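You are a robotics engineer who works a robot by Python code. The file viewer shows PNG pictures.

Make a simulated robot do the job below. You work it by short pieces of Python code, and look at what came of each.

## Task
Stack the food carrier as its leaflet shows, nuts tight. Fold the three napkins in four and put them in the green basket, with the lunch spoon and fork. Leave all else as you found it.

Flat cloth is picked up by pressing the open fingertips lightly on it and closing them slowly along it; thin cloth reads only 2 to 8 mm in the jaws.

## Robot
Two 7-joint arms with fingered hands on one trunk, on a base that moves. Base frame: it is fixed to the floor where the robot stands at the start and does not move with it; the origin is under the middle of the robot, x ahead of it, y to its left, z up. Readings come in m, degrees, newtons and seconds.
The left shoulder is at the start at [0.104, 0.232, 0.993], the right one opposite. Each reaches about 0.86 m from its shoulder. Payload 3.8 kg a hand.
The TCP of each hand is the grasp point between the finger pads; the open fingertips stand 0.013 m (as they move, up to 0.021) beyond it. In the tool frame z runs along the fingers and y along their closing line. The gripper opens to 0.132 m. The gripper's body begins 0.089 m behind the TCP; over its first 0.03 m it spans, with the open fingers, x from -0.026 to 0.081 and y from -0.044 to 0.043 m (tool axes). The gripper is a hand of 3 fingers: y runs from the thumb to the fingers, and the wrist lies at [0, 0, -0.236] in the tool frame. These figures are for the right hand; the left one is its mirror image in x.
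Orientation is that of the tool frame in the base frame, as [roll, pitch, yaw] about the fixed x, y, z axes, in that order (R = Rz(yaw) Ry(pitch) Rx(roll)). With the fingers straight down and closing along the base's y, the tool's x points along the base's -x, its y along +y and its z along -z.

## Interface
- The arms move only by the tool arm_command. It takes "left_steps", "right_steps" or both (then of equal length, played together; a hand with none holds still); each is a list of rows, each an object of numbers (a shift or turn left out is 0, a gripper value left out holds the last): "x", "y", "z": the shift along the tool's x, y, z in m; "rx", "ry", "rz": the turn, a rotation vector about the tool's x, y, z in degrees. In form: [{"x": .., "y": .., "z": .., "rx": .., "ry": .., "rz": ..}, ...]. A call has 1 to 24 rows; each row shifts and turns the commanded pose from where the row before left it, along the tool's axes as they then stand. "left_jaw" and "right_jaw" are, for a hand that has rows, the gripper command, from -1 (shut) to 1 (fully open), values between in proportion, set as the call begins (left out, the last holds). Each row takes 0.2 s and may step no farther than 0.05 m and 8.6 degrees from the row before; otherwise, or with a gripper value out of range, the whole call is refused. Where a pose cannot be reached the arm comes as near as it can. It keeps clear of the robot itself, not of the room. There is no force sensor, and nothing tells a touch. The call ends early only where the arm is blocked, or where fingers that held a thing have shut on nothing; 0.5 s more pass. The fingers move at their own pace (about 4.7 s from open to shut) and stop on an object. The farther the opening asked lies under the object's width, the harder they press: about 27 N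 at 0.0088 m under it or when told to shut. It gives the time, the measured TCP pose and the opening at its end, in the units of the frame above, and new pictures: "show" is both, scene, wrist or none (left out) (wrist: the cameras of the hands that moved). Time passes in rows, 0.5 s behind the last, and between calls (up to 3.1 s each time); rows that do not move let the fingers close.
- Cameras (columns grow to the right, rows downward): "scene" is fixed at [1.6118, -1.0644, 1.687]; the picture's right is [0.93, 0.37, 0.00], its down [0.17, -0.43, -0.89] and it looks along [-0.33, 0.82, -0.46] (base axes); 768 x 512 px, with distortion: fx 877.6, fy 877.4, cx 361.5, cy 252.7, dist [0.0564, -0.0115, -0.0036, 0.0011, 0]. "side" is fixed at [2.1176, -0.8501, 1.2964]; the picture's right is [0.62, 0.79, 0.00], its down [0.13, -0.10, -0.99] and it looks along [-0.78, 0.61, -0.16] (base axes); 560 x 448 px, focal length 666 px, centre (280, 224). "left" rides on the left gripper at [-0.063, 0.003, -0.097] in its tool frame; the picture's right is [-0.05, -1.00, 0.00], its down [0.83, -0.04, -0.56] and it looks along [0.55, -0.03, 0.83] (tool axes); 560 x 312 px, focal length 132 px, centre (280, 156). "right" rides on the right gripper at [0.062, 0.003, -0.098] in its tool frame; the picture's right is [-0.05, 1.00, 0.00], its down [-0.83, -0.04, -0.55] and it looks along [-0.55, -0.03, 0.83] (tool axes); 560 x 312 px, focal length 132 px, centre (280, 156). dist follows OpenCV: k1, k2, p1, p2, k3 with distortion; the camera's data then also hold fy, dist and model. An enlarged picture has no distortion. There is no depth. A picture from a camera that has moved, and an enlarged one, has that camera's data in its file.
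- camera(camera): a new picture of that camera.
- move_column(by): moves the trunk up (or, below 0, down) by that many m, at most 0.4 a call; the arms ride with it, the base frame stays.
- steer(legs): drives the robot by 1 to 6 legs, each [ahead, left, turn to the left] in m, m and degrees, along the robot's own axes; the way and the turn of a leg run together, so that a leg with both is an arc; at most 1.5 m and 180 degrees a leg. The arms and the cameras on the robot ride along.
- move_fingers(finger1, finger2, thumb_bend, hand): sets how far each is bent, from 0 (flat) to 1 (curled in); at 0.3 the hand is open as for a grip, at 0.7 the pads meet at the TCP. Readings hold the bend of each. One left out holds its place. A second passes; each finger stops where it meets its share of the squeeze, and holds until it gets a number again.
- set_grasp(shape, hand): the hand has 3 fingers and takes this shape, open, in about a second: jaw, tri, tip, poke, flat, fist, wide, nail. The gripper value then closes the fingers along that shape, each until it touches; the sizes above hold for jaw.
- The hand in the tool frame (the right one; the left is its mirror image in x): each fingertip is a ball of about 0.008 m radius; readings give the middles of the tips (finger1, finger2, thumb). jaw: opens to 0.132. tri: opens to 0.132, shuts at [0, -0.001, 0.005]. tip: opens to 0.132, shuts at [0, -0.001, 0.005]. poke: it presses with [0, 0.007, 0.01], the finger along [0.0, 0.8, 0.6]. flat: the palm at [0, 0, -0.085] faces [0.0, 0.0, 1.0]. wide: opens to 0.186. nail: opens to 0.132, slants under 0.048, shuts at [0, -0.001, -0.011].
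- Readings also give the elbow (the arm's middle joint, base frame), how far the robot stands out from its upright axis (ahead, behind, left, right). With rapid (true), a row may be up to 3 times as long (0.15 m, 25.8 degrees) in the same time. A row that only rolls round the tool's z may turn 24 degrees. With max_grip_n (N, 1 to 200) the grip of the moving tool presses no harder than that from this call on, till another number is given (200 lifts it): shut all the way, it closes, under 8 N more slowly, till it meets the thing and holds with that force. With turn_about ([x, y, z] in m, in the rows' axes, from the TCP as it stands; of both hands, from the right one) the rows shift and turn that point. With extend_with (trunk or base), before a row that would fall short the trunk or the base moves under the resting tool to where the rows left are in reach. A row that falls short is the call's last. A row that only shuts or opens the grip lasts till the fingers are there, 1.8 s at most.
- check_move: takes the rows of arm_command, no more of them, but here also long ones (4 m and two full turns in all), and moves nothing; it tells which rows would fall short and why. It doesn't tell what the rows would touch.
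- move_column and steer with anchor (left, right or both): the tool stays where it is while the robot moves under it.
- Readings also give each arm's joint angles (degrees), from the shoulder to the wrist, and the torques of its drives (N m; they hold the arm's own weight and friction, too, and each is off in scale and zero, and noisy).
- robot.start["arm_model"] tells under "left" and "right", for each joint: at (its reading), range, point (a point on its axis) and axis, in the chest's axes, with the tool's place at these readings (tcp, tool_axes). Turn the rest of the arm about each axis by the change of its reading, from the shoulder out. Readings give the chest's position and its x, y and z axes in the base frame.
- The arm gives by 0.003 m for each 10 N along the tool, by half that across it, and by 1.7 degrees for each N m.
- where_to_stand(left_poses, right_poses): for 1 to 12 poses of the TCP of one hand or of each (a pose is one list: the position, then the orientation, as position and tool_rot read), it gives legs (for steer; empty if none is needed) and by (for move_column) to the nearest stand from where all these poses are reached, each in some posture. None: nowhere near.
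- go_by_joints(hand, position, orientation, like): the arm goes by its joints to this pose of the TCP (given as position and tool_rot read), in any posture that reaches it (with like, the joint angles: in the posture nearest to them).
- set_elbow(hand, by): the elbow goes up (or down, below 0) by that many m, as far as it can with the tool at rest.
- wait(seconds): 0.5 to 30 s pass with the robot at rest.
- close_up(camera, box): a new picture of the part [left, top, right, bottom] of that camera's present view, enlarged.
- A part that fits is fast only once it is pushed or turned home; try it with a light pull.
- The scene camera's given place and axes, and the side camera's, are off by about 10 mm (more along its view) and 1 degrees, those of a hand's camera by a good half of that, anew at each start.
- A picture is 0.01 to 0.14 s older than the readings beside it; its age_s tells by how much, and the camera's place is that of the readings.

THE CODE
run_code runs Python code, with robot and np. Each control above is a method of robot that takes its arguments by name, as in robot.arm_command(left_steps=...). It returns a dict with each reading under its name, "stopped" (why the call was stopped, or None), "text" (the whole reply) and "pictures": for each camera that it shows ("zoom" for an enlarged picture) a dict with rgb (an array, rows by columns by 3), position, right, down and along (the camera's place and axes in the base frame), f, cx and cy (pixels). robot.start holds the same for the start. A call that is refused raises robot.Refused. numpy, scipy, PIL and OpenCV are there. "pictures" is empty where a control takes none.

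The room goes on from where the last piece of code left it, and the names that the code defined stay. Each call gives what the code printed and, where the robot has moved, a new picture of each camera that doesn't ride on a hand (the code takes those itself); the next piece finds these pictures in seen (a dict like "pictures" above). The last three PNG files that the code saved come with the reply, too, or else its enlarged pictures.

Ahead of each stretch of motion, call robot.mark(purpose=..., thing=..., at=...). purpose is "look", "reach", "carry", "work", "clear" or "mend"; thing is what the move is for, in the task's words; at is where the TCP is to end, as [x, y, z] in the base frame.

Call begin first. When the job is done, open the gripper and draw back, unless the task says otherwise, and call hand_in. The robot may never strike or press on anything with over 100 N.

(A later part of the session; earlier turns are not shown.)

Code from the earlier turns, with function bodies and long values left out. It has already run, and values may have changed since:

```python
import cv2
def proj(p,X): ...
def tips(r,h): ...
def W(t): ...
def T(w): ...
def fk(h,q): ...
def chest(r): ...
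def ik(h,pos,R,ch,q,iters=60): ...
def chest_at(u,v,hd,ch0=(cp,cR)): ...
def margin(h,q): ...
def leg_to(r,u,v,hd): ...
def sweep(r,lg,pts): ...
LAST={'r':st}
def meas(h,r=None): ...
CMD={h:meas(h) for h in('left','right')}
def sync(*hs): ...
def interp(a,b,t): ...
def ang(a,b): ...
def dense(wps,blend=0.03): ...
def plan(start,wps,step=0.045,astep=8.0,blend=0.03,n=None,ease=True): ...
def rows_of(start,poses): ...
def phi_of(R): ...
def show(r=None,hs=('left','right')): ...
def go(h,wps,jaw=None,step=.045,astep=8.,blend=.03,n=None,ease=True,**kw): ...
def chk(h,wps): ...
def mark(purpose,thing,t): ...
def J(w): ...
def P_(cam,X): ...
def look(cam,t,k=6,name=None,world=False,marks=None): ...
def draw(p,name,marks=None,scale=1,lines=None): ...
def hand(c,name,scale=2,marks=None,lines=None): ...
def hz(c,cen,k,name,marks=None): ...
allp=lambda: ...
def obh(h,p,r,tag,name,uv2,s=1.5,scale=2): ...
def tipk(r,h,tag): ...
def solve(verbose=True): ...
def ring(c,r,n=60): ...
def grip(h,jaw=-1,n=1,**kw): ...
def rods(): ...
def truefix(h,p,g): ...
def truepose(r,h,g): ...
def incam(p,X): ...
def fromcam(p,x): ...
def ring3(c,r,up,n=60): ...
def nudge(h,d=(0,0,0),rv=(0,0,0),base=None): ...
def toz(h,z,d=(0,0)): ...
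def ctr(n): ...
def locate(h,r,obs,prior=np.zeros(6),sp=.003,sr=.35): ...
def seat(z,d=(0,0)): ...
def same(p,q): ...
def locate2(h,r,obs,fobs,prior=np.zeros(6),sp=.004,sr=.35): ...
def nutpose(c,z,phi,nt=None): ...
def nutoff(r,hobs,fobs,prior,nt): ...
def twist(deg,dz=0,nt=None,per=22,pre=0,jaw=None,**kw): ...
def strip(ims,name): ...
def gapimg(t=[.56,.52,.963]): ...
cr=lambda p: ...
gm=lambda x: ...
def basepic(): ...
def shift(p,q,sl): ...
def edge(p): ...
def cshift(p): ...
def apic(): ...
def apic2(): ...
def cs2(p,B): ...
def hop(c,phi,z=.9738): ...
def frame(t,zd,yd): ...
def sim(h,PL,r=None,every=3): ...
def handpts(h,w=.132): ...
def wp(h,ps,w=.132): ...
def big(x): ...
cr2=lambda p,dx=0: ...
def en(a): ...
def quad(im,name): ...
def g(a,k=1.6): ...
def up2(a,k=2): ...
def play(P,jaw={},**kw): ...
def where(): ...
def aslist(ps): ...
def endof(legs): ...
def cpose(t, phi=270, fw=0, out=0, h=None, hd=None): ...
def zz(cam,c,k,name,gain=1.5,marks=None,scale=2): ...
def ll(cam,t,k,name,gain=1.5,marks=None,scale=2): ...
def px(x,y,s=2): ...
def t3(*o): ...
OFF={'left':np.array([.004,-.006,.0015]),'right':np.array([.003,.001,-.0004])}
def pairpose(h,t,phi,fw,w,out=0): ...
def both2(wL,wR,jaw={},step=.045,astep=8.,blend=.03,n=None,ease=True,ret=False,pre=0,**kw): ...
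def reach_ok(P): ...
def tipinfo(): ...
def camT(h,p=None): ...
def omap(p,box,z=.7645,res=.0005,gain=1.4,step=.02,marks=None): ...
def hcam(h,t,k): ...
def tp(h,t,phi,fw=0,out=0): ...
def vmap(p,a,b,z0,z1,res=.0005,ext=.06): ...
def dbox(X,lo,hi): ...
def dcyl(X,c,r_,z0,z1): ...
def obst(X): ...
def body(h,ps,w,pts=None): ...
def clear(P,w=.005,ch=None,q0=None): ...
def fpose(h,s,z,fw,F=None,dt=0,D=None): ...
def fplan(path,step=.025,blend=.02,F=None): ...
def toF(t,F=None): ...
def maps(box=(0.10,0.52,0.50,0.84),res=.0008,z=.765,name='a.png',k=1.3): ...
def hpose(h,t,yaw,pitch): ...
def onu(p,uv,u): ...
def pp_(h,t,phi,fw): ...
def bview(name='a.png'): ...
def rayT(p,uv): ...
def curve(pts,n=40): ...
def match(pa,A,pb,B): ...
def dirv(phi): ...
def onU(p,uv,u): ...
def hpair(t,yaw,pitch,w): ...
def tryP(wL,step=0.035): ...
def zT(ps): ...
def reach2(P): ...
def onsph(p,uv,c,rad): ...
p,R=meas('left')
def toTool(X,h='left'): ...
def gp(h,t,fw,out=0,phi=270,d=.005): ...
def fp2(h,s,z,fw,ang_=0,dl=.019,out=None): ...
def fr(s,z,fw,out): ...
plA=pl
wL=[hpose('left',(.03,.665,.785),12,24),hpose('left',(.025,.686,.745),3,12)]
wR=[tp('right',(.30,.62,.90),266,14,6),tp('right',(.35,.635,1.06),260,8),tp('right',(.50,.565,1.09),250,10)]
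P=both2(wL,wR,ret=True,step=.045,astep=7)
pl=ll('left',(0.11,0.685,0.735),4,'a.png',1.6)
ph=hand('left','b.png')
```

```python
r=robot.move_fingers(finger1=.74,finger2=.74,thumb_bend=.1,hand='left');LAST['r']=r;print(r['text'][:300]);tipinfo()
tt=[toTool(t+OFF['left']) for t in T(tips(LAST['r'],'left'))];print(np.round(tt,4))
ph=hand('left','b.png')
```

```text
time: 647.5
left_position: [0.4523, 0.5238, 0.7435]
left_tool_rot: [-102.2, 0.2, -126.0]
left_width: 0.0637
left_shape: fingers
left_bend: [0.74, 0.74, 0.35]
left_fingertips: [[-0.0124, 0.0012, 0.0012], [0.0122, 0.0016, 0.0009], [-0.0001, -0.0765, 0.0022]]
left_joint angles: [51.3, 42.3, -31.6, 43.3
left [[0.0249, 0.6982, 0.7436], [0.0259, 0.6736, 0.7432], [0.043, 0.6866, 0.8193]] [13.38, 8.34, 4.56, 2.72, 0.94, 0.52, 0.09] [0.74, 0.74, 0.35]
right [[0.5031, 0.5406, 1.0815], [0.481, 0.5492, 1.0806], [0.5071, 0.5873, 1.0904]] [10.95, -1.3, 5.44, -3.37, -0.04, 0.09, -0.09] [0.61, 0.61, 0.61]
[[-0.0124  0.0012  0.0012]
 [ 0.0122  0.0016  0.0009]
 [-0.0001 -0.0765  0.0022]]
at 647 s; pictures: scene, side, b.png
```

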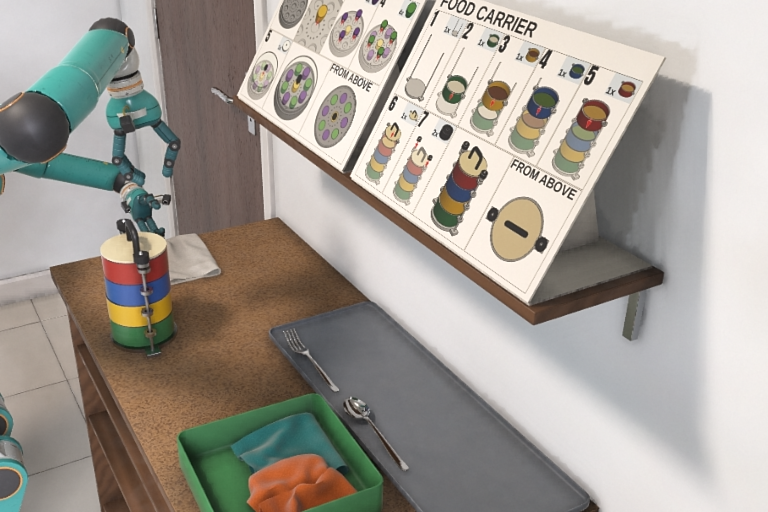

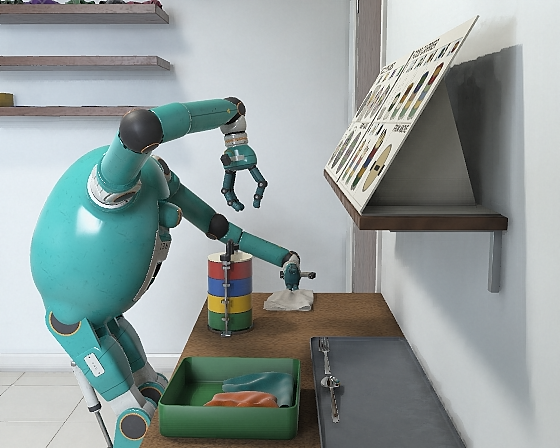

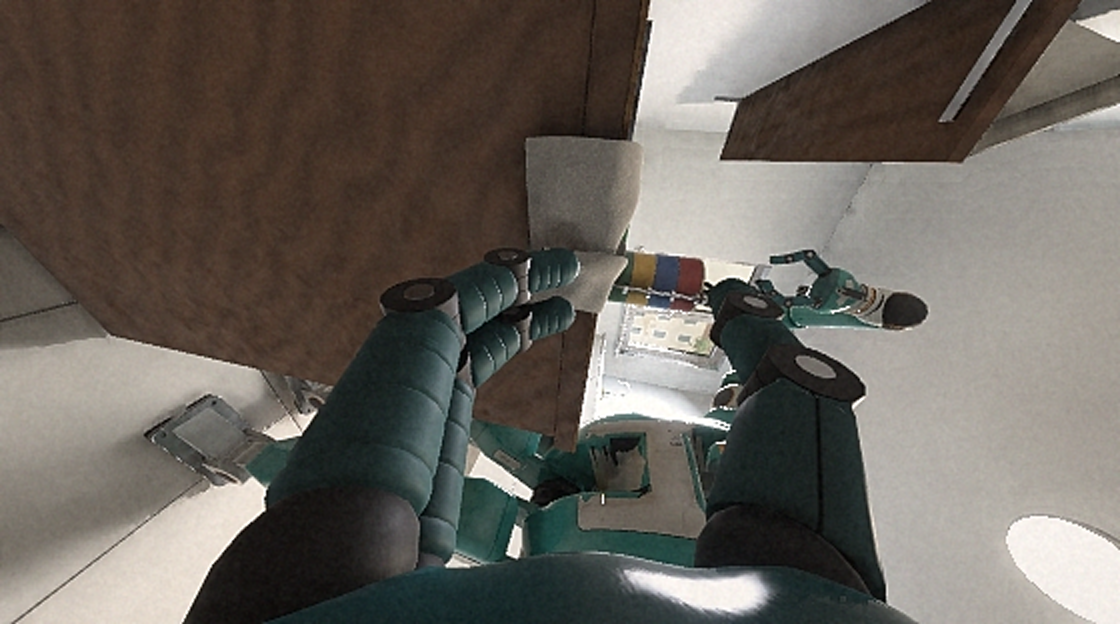

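```python
def ht(t,yaw,pitch):
    p,R=hpose('left',t,yaw,pitch);return p-R@np.array([0,.0014,.001]),R
V=.701
W1=[ht((.05,.695,.70),7,14),ht((.078,V,.683),7,15)]
W2=[ht((.1075,V,.684),6,14),ht((.1085,V,.70),6,10),ht((.1085,V,.732),4,3)]
P1=plan(CMD['left'],W1,step=.025,blend=.015);P2=plan(W1[-1],W2,step=.012,blend=.005)
print(len(P1),len(P2),reach_ok({'left':P1+P2}))
r=play({'left':P1});tipinfo()
pl=ll('left',(0.10,0.70,0.715),2,'a.png',1.6)
```

```text
5 8 True
t 649.0 stopped None
  left T [0.0736 0.7063 0.6828] phi 186.7 z [ 0.96   0.113 -0.257] w 0.0805 err [ 0.0002 -0.0007 -0.0003] 0.3 q [  54.   33.  -34.   32.  -46.   76. -117.] elb [-0.133  0.429  0.906]
left [[0.0762, 0.7118, 0.6834], [0.0791, 0.6885, 0.6835], [0.0956, 0.703, 0.776]] [13.95, 7.01, 3.62, 3.28, 0.83, 0.53, 0.17] [0.74, 0.74, 0.25]
right [[0.5029, 0.5406, 1.0816], [0.4809, 0.5492, 1.0807], [0.5069, 0.5873, 1.0905]] [11.01, -0.99, 5.45, -3.73, -0.11, 0.12, -0.1] [0.61, 0.61, 0.61]
at 649 s; pictures: scene, side, a.png
```

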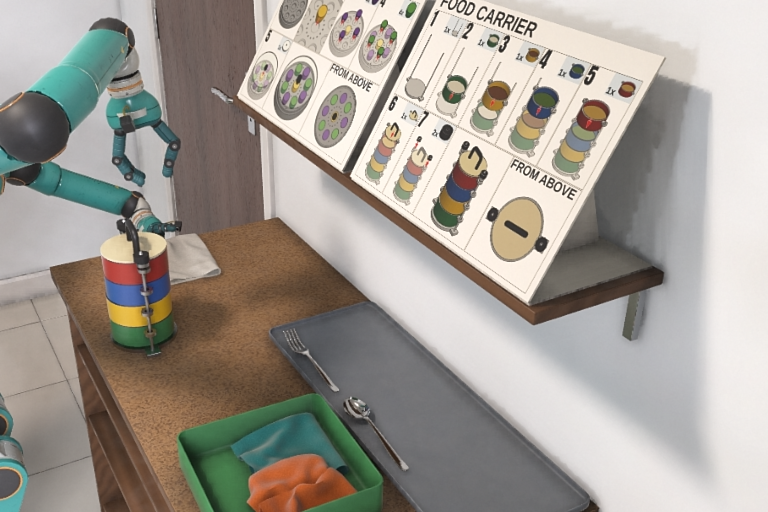

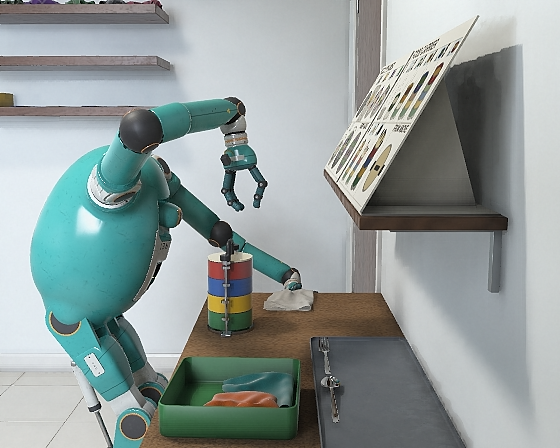

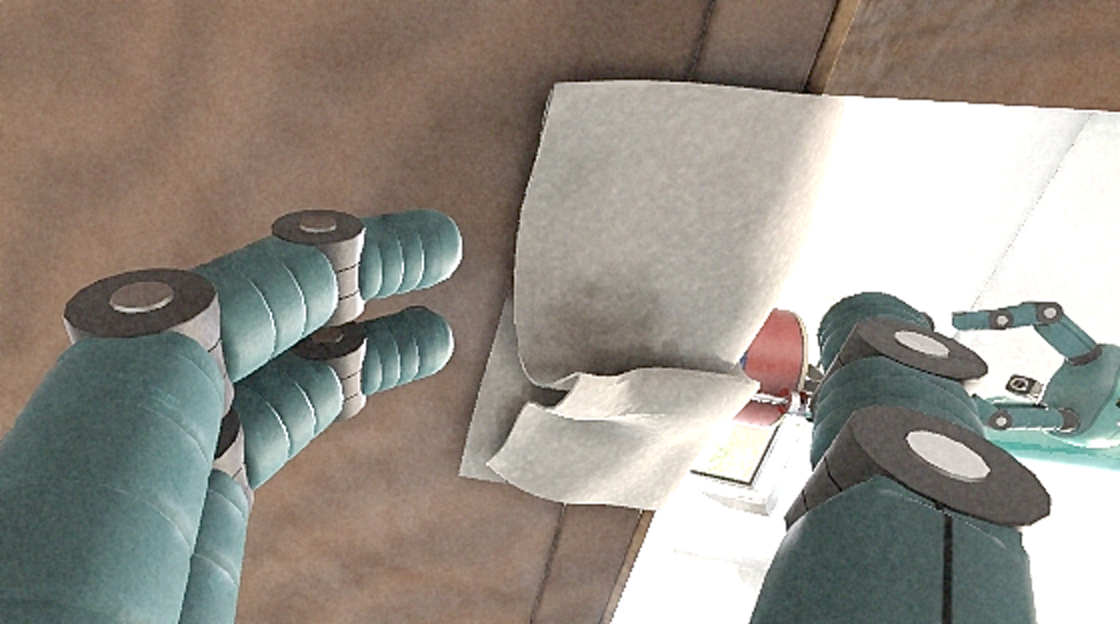

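```python
c=robot.camera(camera='left');print([k for k in c.keys()]);print(c['text'][:400])
pl=ll('left',(0.10,0.70,0.715),2,'a.png',1.6);pd=ll('side',(0.15,0.69,0.78),6,'c.png',1.1)
```

```text
['stopped', 'text', 'taken', 'pictures']
taken
at 649 s; pictures: a.png, c.png
```

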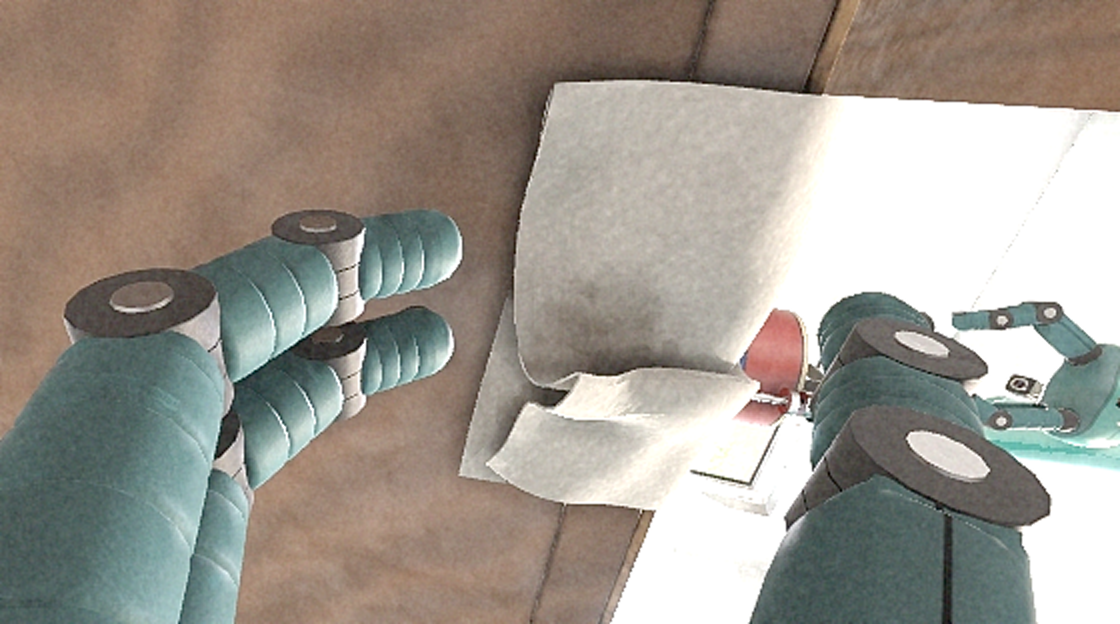

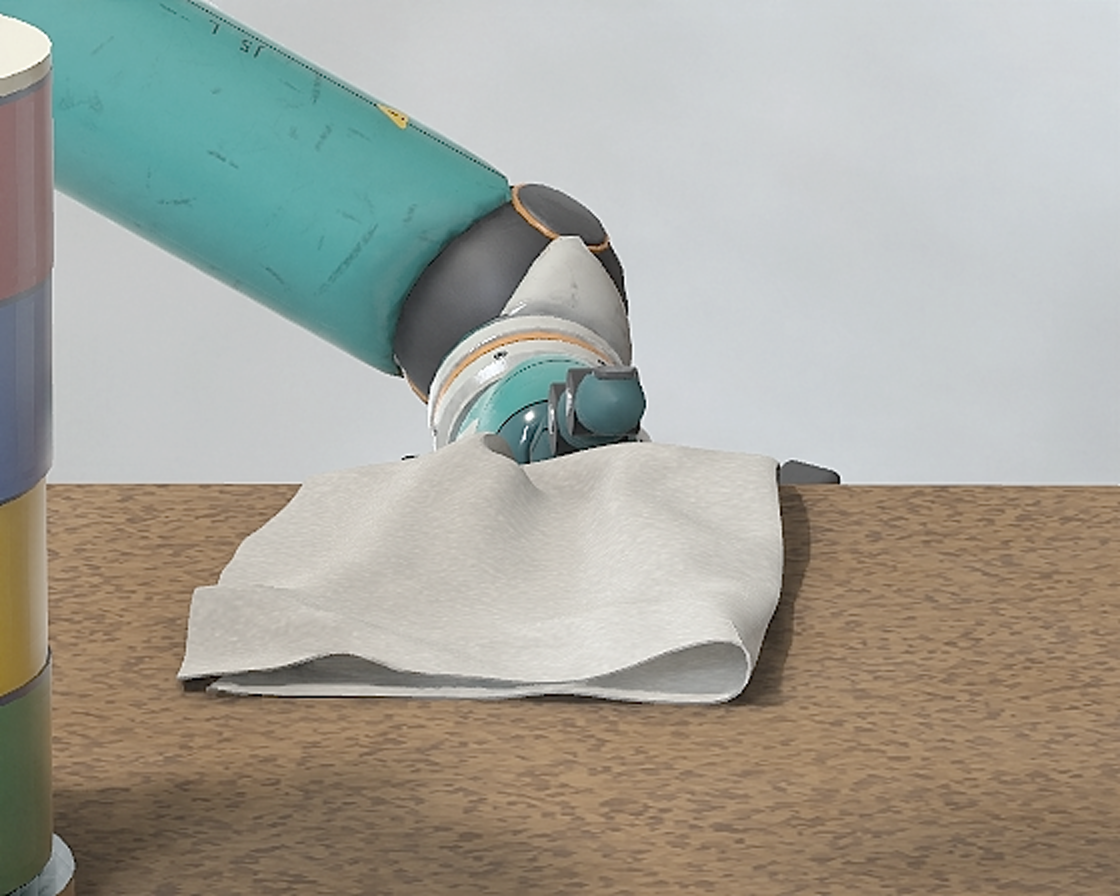

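```python
W2=[ht((.097,V,.6865),6,13.5),ht((.1075,V,.690),5,12),ht((.1085,V,.705),5,9),ht((.1085,V,.731),4,3)]
P2=plan(CMD['left'],W2,step=.011,blend=.004);print(len(P2),reach_ok({'left':P2}))
r=play({'left':P2});tipinfo()
pl=ll('left',(0.10,0.70,0.735),2,'a.png',1.6);pd=ll('side',(0.15,0.69,0.78),6,'c.png',1.1)
```

```text
8 True
t 651.0 stopped None
  left T [0.1027 0.707  0.7306] phi 182.1 z [ 0.996  0.07  -0.052] w 0.0821 err [-0.0009  0.0001 -0.0004] 0.1 q [  57.   29.  -30.   27.  -41.   85. -120.] elb [-0.111  0.441  0.907]
left [[0.106, 0.7126, 0.7312], [0.1078, 0.6892, 0.7314], [0.1048, 0.7006, 0.8277]] [14.85, 6.1, 3.7, 3.45, 0.99, 0.71, 0.06] [0.74, 0.74, 0.26]
right [[0.503, 0.5405, 1.0815], [0.481, 0.5491, 1.0806], [0.507, 0.5872, 1.0904]] [11.28, -0.96, 5.36, -3.84, -0.12, 0.11, -0.06] [0.61, 0.61, 0.61]
at 651 s; pictures: scene, side, a.png, c.png
```

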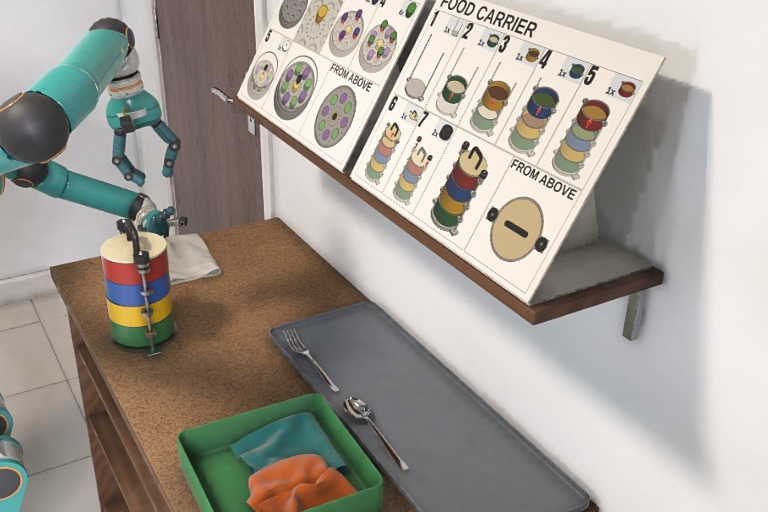

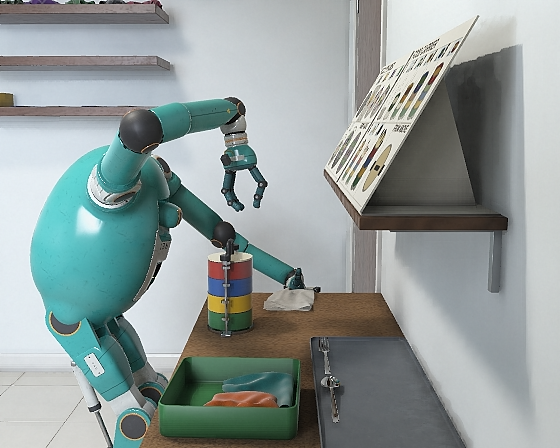

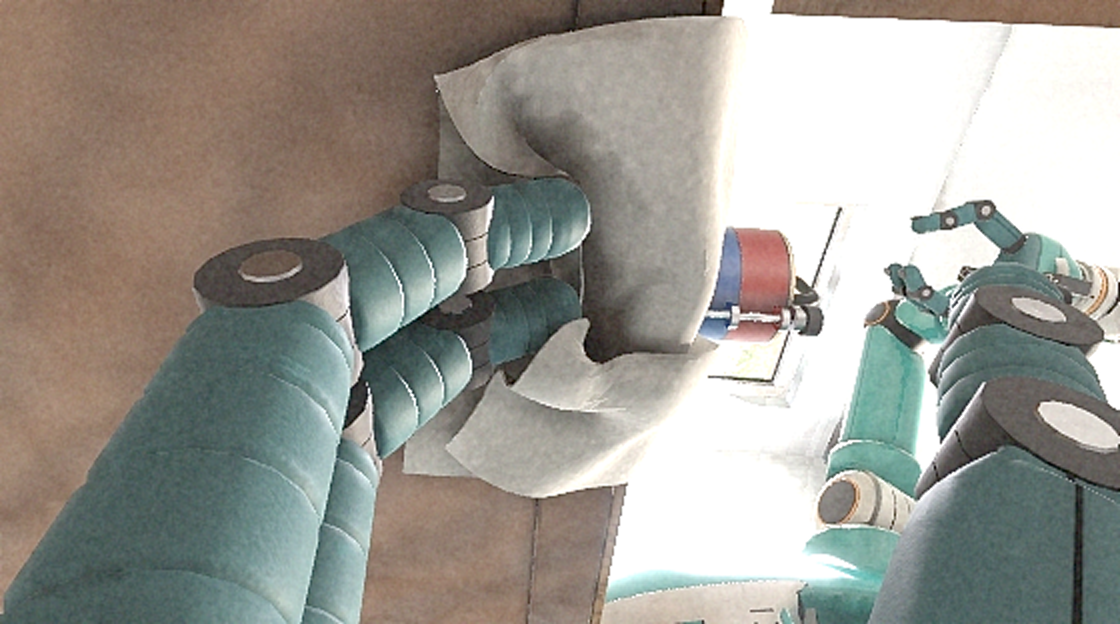

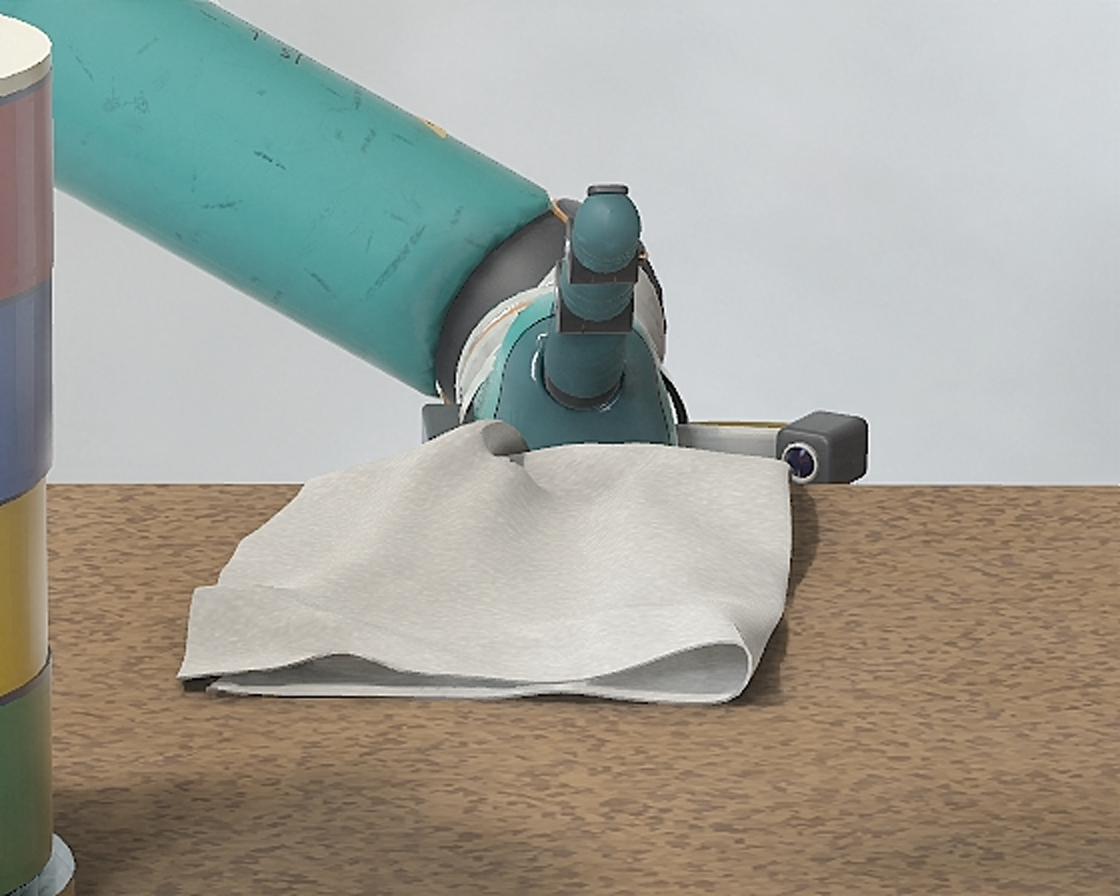

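```python
pl=ll('left',(0.11,0.70,0.725),4,'a.png',1.8)
```

```text
at 651 s; pictures: a.png
```

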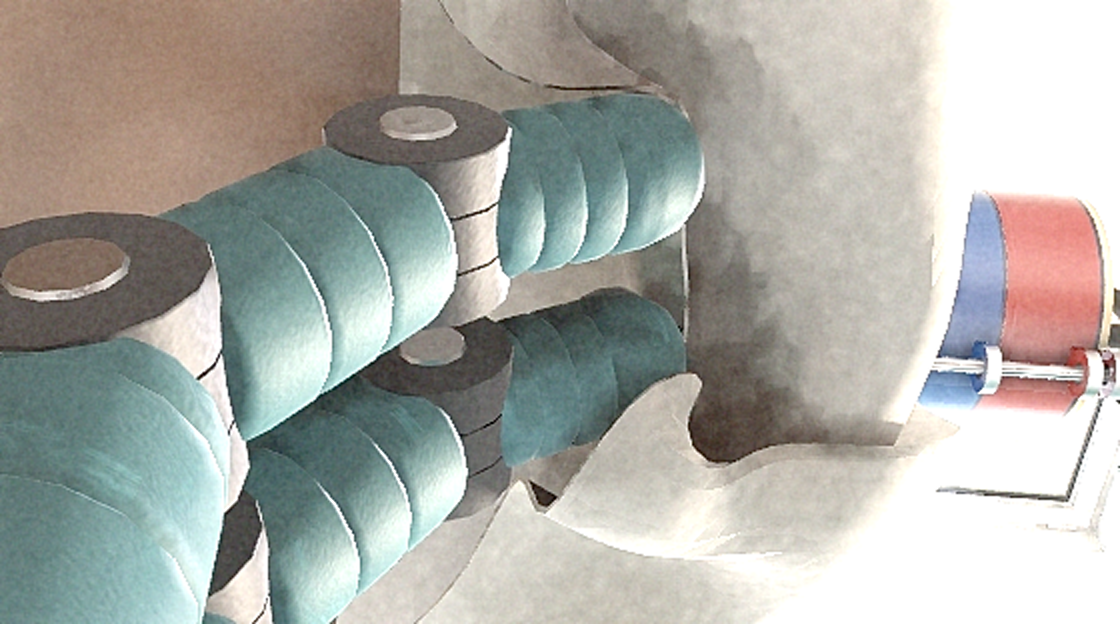

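```python
mark('mend','white napkin',(.10,.701,.69))
B=ht((.103,V,.697),5,11)
r=play({'left':plan(CMD['left'],[ht((.104,V,.722),4,5),B],step=.012,blend=.004)})
r=robot.move_fingers(finger1=.64,finger2=.64,hand='left');LAST['r']=r;tipinfo();print(r['left_fingertips'])
```

```text
t 652.8 stopped None
  left T [0.0976 0.707  0.6963] phi 184.4 z [ 0.978  0.084 -0.191] w 0.0813 err [-0.0007  0.     -0.0008] 0.1 q [  57.   30.  -33.   29.  -45.   79. -119.] elb [-0.115  0.438  0.907]
left [[0.1021, 0.7118, 0.6789], [0.1045, 0.6887, 0.6789], [0.1128, 0.7014, 0.7914]] [14.7, 6.13, 3.7, 2.98, 0.91, 0.64, 0.12] [0.64, 0.64, 0.27]
right [[0.5031, 0.5406, 1.0815], [0.481, 0.5492, 1.0806], [0.5071, 0.5873, 1.0904]] [11.1, -1.02, 5.78, -3.43, -0.13, 0.11, -0.08] [0.61, 0.61, 0.61]
[[-0.0109, 0.0184, 0.0049], [0.0123, 0.0183, 0.0053], [0.0002, -0.0939, -0.0068]]
at 654 s; pictures: scene, side
```

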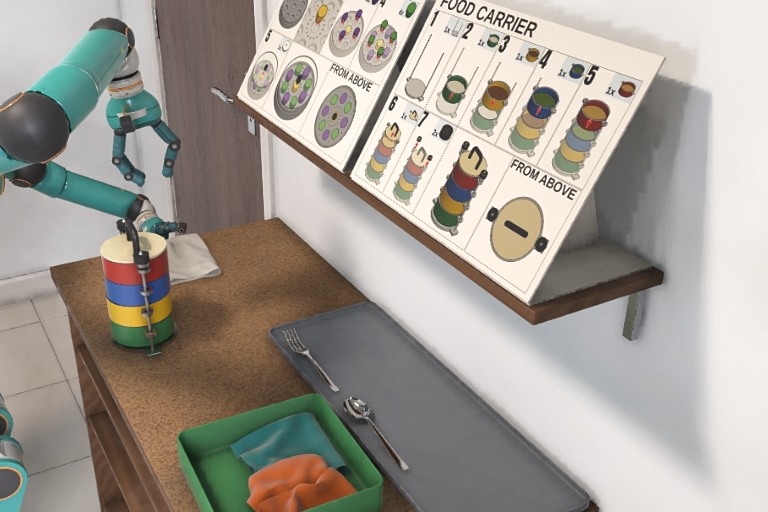

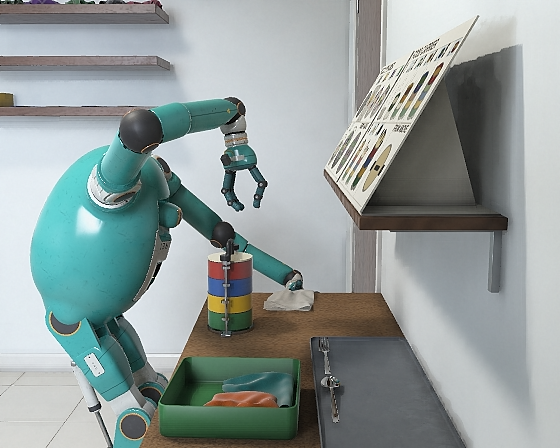

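```python
pl=ll('left',(0.105,0.70,0.71),2.5,'a.png',1.7)
```

```text
at 654 s; pictures: a.png
```

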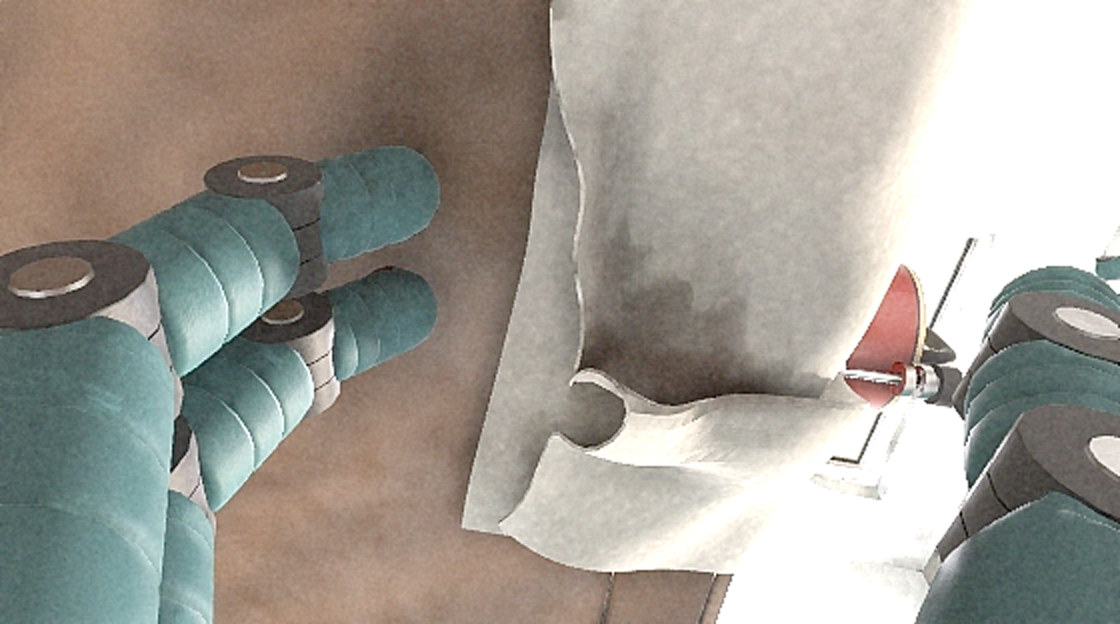

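```python
print(T(pl['position']))
for uv in[(461,527),(490,395),(520,270),(540,160),(552,75),(551,10),(499,523)]:
    o,d=rayT(pl,px(*uv));print(uv,[ (o+d*(u-o[0])/d[0]).round(4).tolist() for u in (.095,.105,.115)])
for t in T(tips(LAST['r'],'left'))+OFF['left']: print(np.round(np.array(proj(pl,W(t))[0])*2))
for uv in[(400,192),(402,310)]:
    o,d=rayT(pl,px(*uv));print(uv,[ (o+d*(u-o[0])/d[0]).round(4).tolist() for u in (.095,.103,.11)])
ph=ll('left',(0.105,0.70,0.72),1.5,'b.png',1.7)
```

```text
[-0.0043  0.7573  0.7125]
(461, 527) [[0.095, 0.6512, 0.6957], [0.105, 0.6405, 0.694], [0.115, 0.6298, 0.6923]]
(490, 395) [[0.095, 0.6861, 0.6994], [0.105, 0.6789, 0.6981], [0.115, 0.6718, 0.6968]]
(520, 270) [[0.095, 0.712, 0.7027], [0.105, 0.7074, 0.7017], [0.115, 0.7029, 0.7007]]
(540, 160) [[0.095, 0.7305, 0.704], [0.105, 0.7278, 0.7032], [0.115, 0.7251, 0.7023]]
(552, 75) [[0.095, 0.7428, 0.7044], [0.105, 0.7413, 0.7036], [0.115, 0.7398, 0.7028]]
(551, 10) [[0.095, 0.7511, 0.7033], [0.105, 0.7504, 0.7024], [0.115, 0.7498, 0.7015]]
(499, 523) [[0.095, 0.6544, 0.7036], [0.105, 0.644, 0.7027], [0.115, 0.6337, 0.7018]]
[394. 236.]
[398. 340.]
[1017.  351.]
(400, 192) [[0.095, 0.7227, 0.6821], [0.103, 0.72, 0.6796], [0.11, 0.7175, 0.6775]]
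(402, 310) [[0.095, 0.7012, 0.6825], [0.103, 0.6967, 0.6801], [0.11, 0.6927, 0.678]]
at 654 s; pictures: b.png
```

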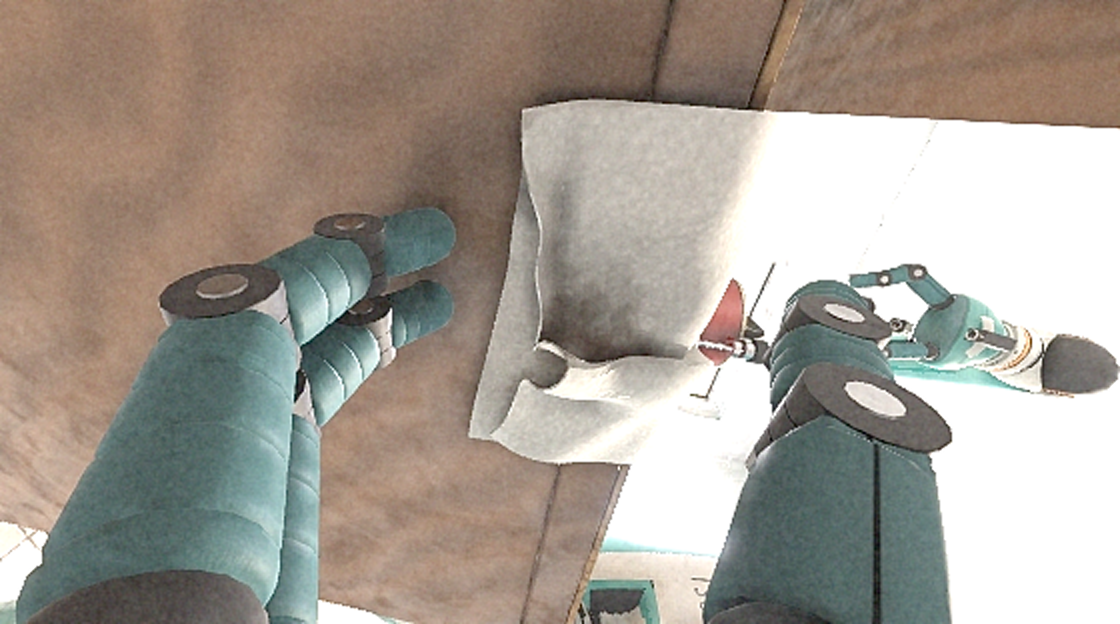

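```python
pA1=pl;pA2=ph
p0,R0=CMD['left'];d=W((.002,.02,.004))-W((0,0,0))
r=play({'left':plan(CMD['left'],[(p0+d,R0)],step=.01)});tipinfo()
pl=ll('left',(0.105,0.70,0.71),2.5,'a.png',1.7);ph=ll('left',(0.105,0.70,0.72),1.5,'b.png',1.7)
```

```text
STOPPED None []
time: 655.3
left_position: [0.5337, 0.4974, 0.7007]
left_tool_rot: [-100.9, 0.2, -124.2]
left_width: 0.0988
left_shape: fingers
left_bend: [0.64, 0.64, 0.2]
left_fingertips: [[-0.0109, 0.0184, 0.0049], [0.0123, 0.0183, 0.0053], [-0.0008, -0.095, -0.0073]]
left_joint angles: [65.7, 24.3, -34.3, 9.0, -44.5, 86.4, -125.4]
left_joint torques: [15.77, 5.76, 2.16, 2.52, 0.84, 0.64, 0.13]
left_elbow: [0.2431, 0.414, 0.9311]
left hand out of reach, approached as far as the arm can: row 4 (row 4: the arm is stretched; short by 0.004 m and 0.0 degrees)
right_position: [0.7406, 0.1248, 1.0912]
right_tool_rot: [-170.0, 0.1, -59.2]
right_width: 0.0302
right_shape: jaw
right_bend: [0.61, 0.61, 0.61]
right_fingertips: [[0.0121, 0.0228, 0.0052], [-0.0115, 0.0225, 0.0062], [-0.0002, -0.0233, 0.0043]]
right_joint angles: [134.8, 92.8, -86.4, 123.0, 110.8, -94.1, -101.5]
right_joint torques: [10.45, -0.55, 5.68, -3.88, -0.13, 0.09, -0.13]
right_elbow: [0.7833, -0.182, 1.2771]
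left joints allow a turn about the tool's z of: [50.0, -300.0]
trunk travel left (down, up): [-0.426, 0.056]
robot x, y, heading: [0.2748, -0.0158, 50.8]
stands out: [0.64, 0.28, 0.4, 0.57]
chest position: [0.2865, 0.0023, 1.1289]
chest axes: [[0.5942, 0.7286, -0.3407], [-0.775, 0.6319, -0.0002], [0.2151, 0.2641, 0.9402]]
t 655.3 stopped None
  left T [0.1005 0.7226 0.7007] phi 183.9 z [ 0.978  0.085 -0.189] w 0.0988 err [ 0.0002 -0.0043 -0.0004] 0.2 q [  66.   24.  -34.    9.  -44.   86. -125.] elb [-0.072  0.475  0.931]
left [[0.1049, 0.7276, 0.6832], [0.1073, 0.7046, 0.6832], [0.1152, 0.718, 0.7969]] [15.77, 5.76, 2.16, 2.52, 0.84, 0.64, 0.13] [0.64, 0.64, 0.2]
right [[0.503, 0.5405, 1.0817], [0.481, 0.5491, 1.0808], [0.507, 0.5872, 1.0906]] [10.45, -0.55, 5.68, -3.88, -0.13, 0.09, -0.13] [0.61, 0.61, 0.61]
at 655 s; pictures: scene, side, a.png, b.png
```

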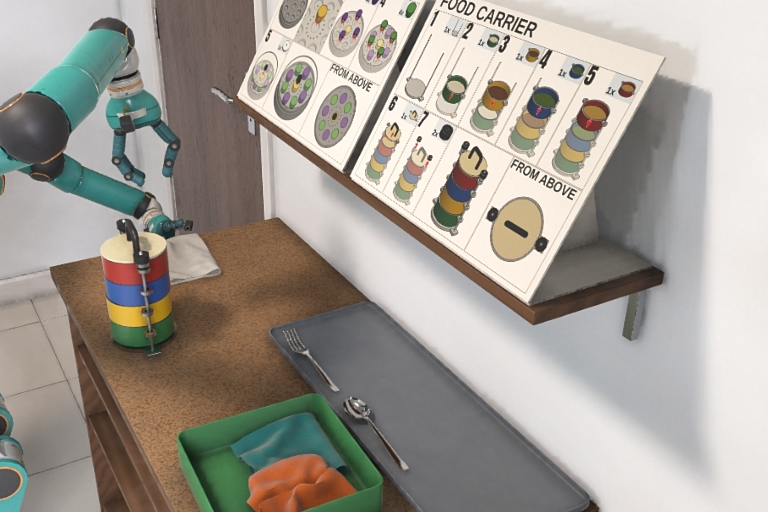

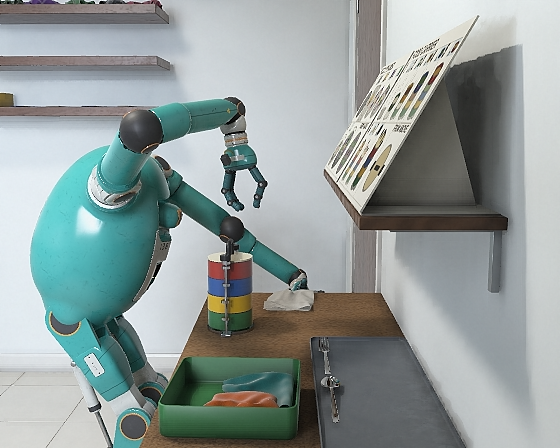

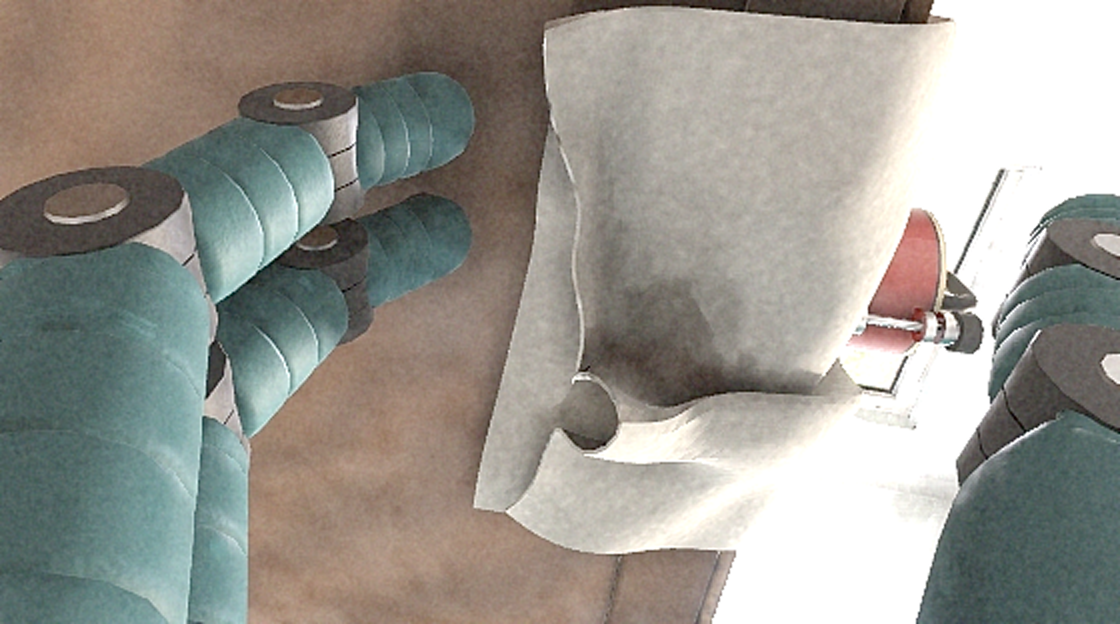

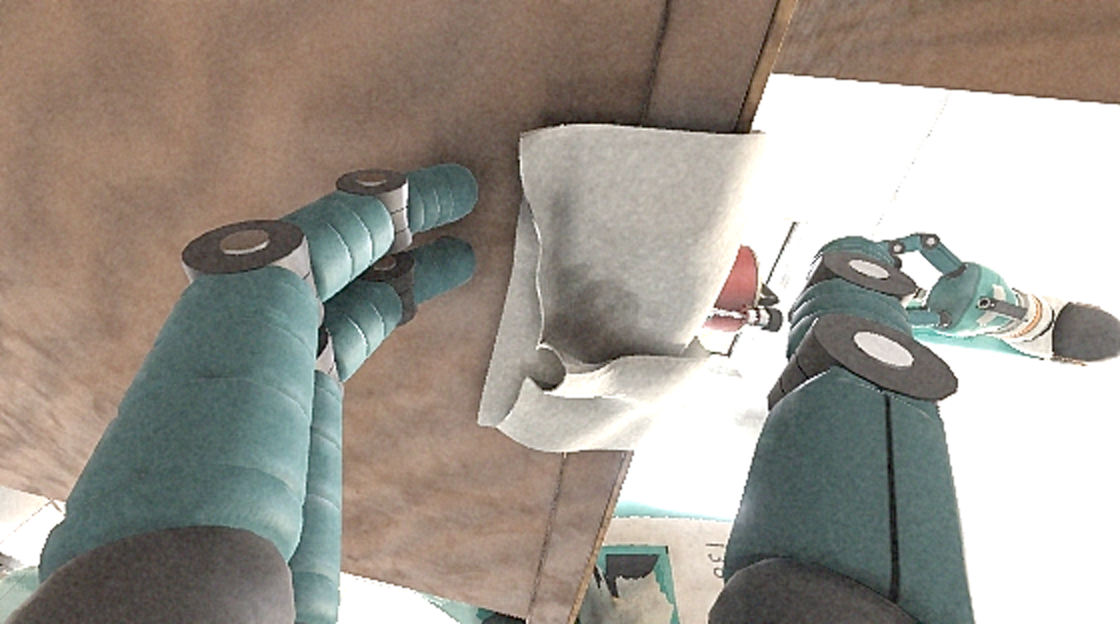

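```python
sync('left')
def orthoU(p,v0,v1,z0,z1,u,res=.0002):
    vs=np.arange(v1,v0,-res);zs=np.arange(z1,z0,-res);VV,ZZ=np.meshgrid(vs,zs)
    X=np.stack([np.full(VV.size,u),VV.ravel(),ZZ.ravel()],1);Xw=np.array([W(x) for x in X[:1]])
    A=np.array([W(e)-W((0,0,0)) for e in np.eye(3)]).T;Xw=X@A.T+W((0,0,0))
    d=Xw-np.array(p['position']);x=d@np.array(p['right']);y=d@np.array(p['down']);z=d@np.array(p['along'])
    mx=(p['f']*x/z+p['cx']).reshape(VV.shape).astype(np.float32);my=(p['f']*y/z+p['cy']).reshape(VV.shape).astype(np.float32)
    return cv2.remap(p['rgb'],mx,my,cv2.INTER_CUBIC)
def best(v,z,hw=.008,hz=.006,A=pA2,B=ph):
    sc=[];us=np.arange(.08,.14,.001)
    for u in us:
        a=orthoU(A,v-hw,v+hw,z-hz,z+hz,u,.0004).mean(2);b=orthoU(B,v-hw,v+hw,z-hz,z+hz,u,.0004).mean(2)
        a-=a.mean();b-=b.mean();sc.append((a*b).sum()/np.sqrt((a*a).sum()*(b*b).sum()+1e-9))
    i=int(np.argmax(sc));return round(us[i],3),round(sc[i],3)
for nm,v,z in[('near corner',.642,.695),('far corner',.751,.703),('edge',.66,.696),('edge',.68,.698),('edge',.70,.70),('edge',.72,.702),('panel',.66,.67),('panel',.77,.735),('slab',.615,.745),('far side',.752,.72),('pleat',.685,.712)]:
    print(nm,v,z,best(v,z))
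t3((pA1,px(461,527)),(pl,px(473,507)));t3((pA2,px(522,109)),(ph,px(521,133)))
```

```text
near corner 0.642 0.695 (np.float64(0.14), np.float64(0.959))
far corner 0.751 0.703 (np.float64(0.104), np.float64(0.954))
edge 0.66 0.696 (np.float64(0.124), np.float64(0.953))
edge 0.68 0.698 (np.float64(0.14), np.float64(0.95))
edge 0.7 0.7 (np.float64(0.133), np.float64(0.955))
edge 0.72 0.702 (np.float64(0.117), np.float64(0.813))
panel 0.66 0.67 (np.float64(0.113), np.float64(0.709))
panel 0.77 0.735 (np.float64(0.131), np.float64(0.864))
slab 0.615 0.745 (np.float64(0.14), np.float64(0.836))
far side 0.752 0.72 (np.float64(0.107), np.float64(0.942))
pleat 0.685 0.712 (np.float64(0.09), np.float64(0.8))
[0.1028 0.6427 0.6946] [0.0003, 0.0003]
[0.1033 0.7542 0.7024] [0.0004, 0.0004]
at 655 s; pictures: none, as the robot has not moved
```

```python
def ht2(t,yaw,pitch,off=(0,.0184,.005)):
    p,R=hpose('left',t,yaw,pitch);return p-R@np.array(off),R
V=.705
W2=[ht2((.1105,V,.682),4,11.5),ht2((.1108,V,.696),4,8.5)]
P2=plan(CMD['left'],W2,step=.007,blend=.003);print(len(P2))
if reach_ok({'left':P2}):
    mark('reach','white napkin',(.105,V,.715))
    r=play({'left':P2});tipinfo()
pl=ll('left',(0.108,0.705,0.705),3.5,'a.png',1.8)
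```

```text
5
t 656.7 stopped None
  left T [0.1037 0.7109 0.7134] phi 185.5 z [ 0.986  0.072 -0.148] w 0.0996 err [-0.0009  0.     -0.    ] 0.3 q [  57.   30.  -33.   30.  -43.   80. -118.] elb [-0.117  0.442  0.908]
left [[0.109, 0.7159, 0.6959], [0.1111, 0.6927, 0.6961], [0.114, 0.706, 0.8111]] [15.29, 5.29, 3.64, 2.85, 0.94, 0.68, 0.05] [0.64, 0.64, 0.27]
right [[0.5033, 0.5406, 1.0816], [0.4813, 0.5492, 1.0807], [0.5073, 0.5874, 1.0905]] [11.02, -1.58, 5.49, -3.59, -0.13, 0.09, -0.05] [0.61, 0.61, 0.61]
at 657 s; pictures: scene, side, a.png
```

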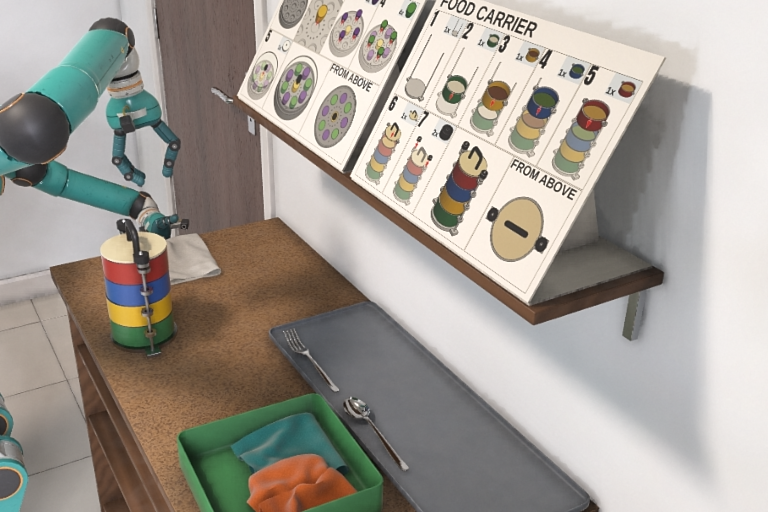

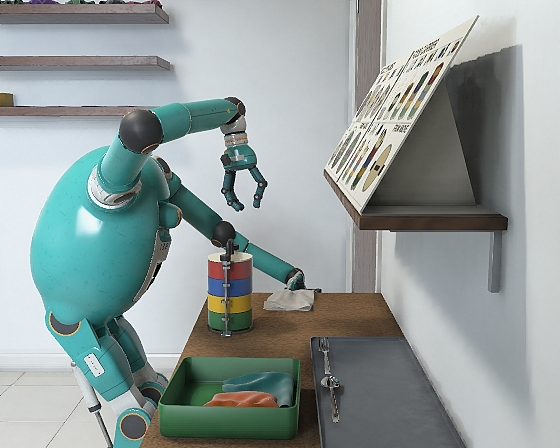

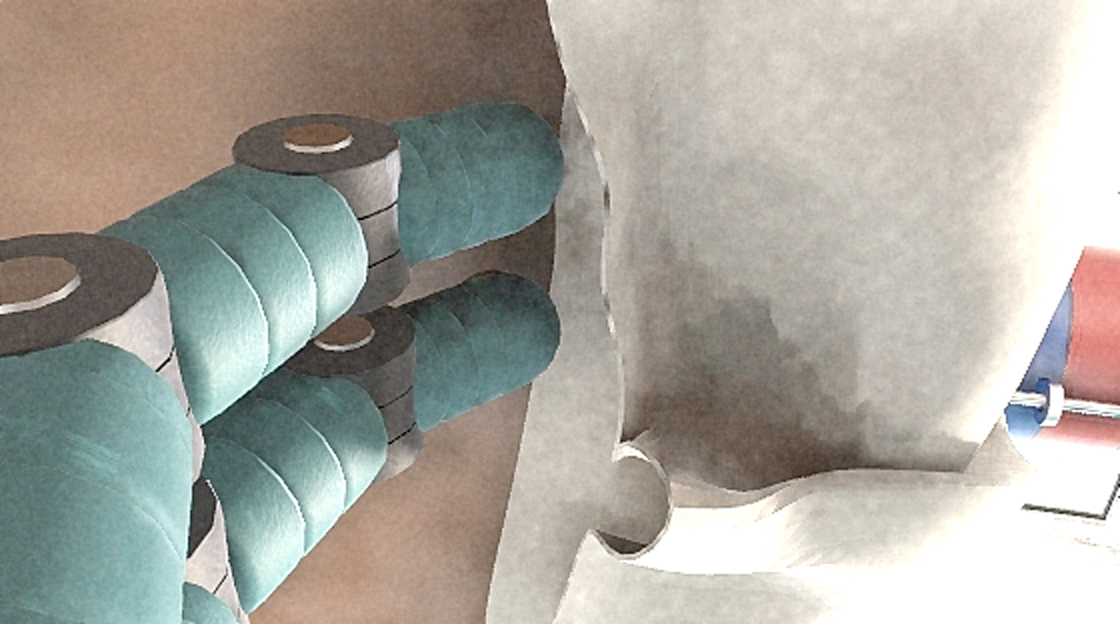

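```python
pl=ll('left',(0.105,0.70,0.71),2.5,'a.png',1.7)
def edgepts(p,rows,x0,x1):
    out=[];im=p['rgb'].astype(float);b=im[...,2]/(im[...,0]+1)
    for y in rows:
        r_=cv2.GaussianBlur(b,(0,0),1)[y//2,x0//2:x1//2];gr=np.diff(r_);i=int(np.argmax(gr));out.append((2*(x0//2+i+.5)+.5,2*(y//2)+.5))
    return out
EA=edgepts(pA1,range(90,520,40),452,562);print(np.round(EA).astype(int).tolist())
print(p if 0 else T(pl['position']),T(pA1['position']))
```

```text
[[550, 90], [544, 130], [536, 170], [532, 210], [526, 250], [516, 290], [508, 330], [498, 370], [488, 410], [476, 450], [468, 490]]
[0.0018 0.7624 0.7255] [-0.0043  0.7573  0.7125]
at 657 s; pictures: a.png
```

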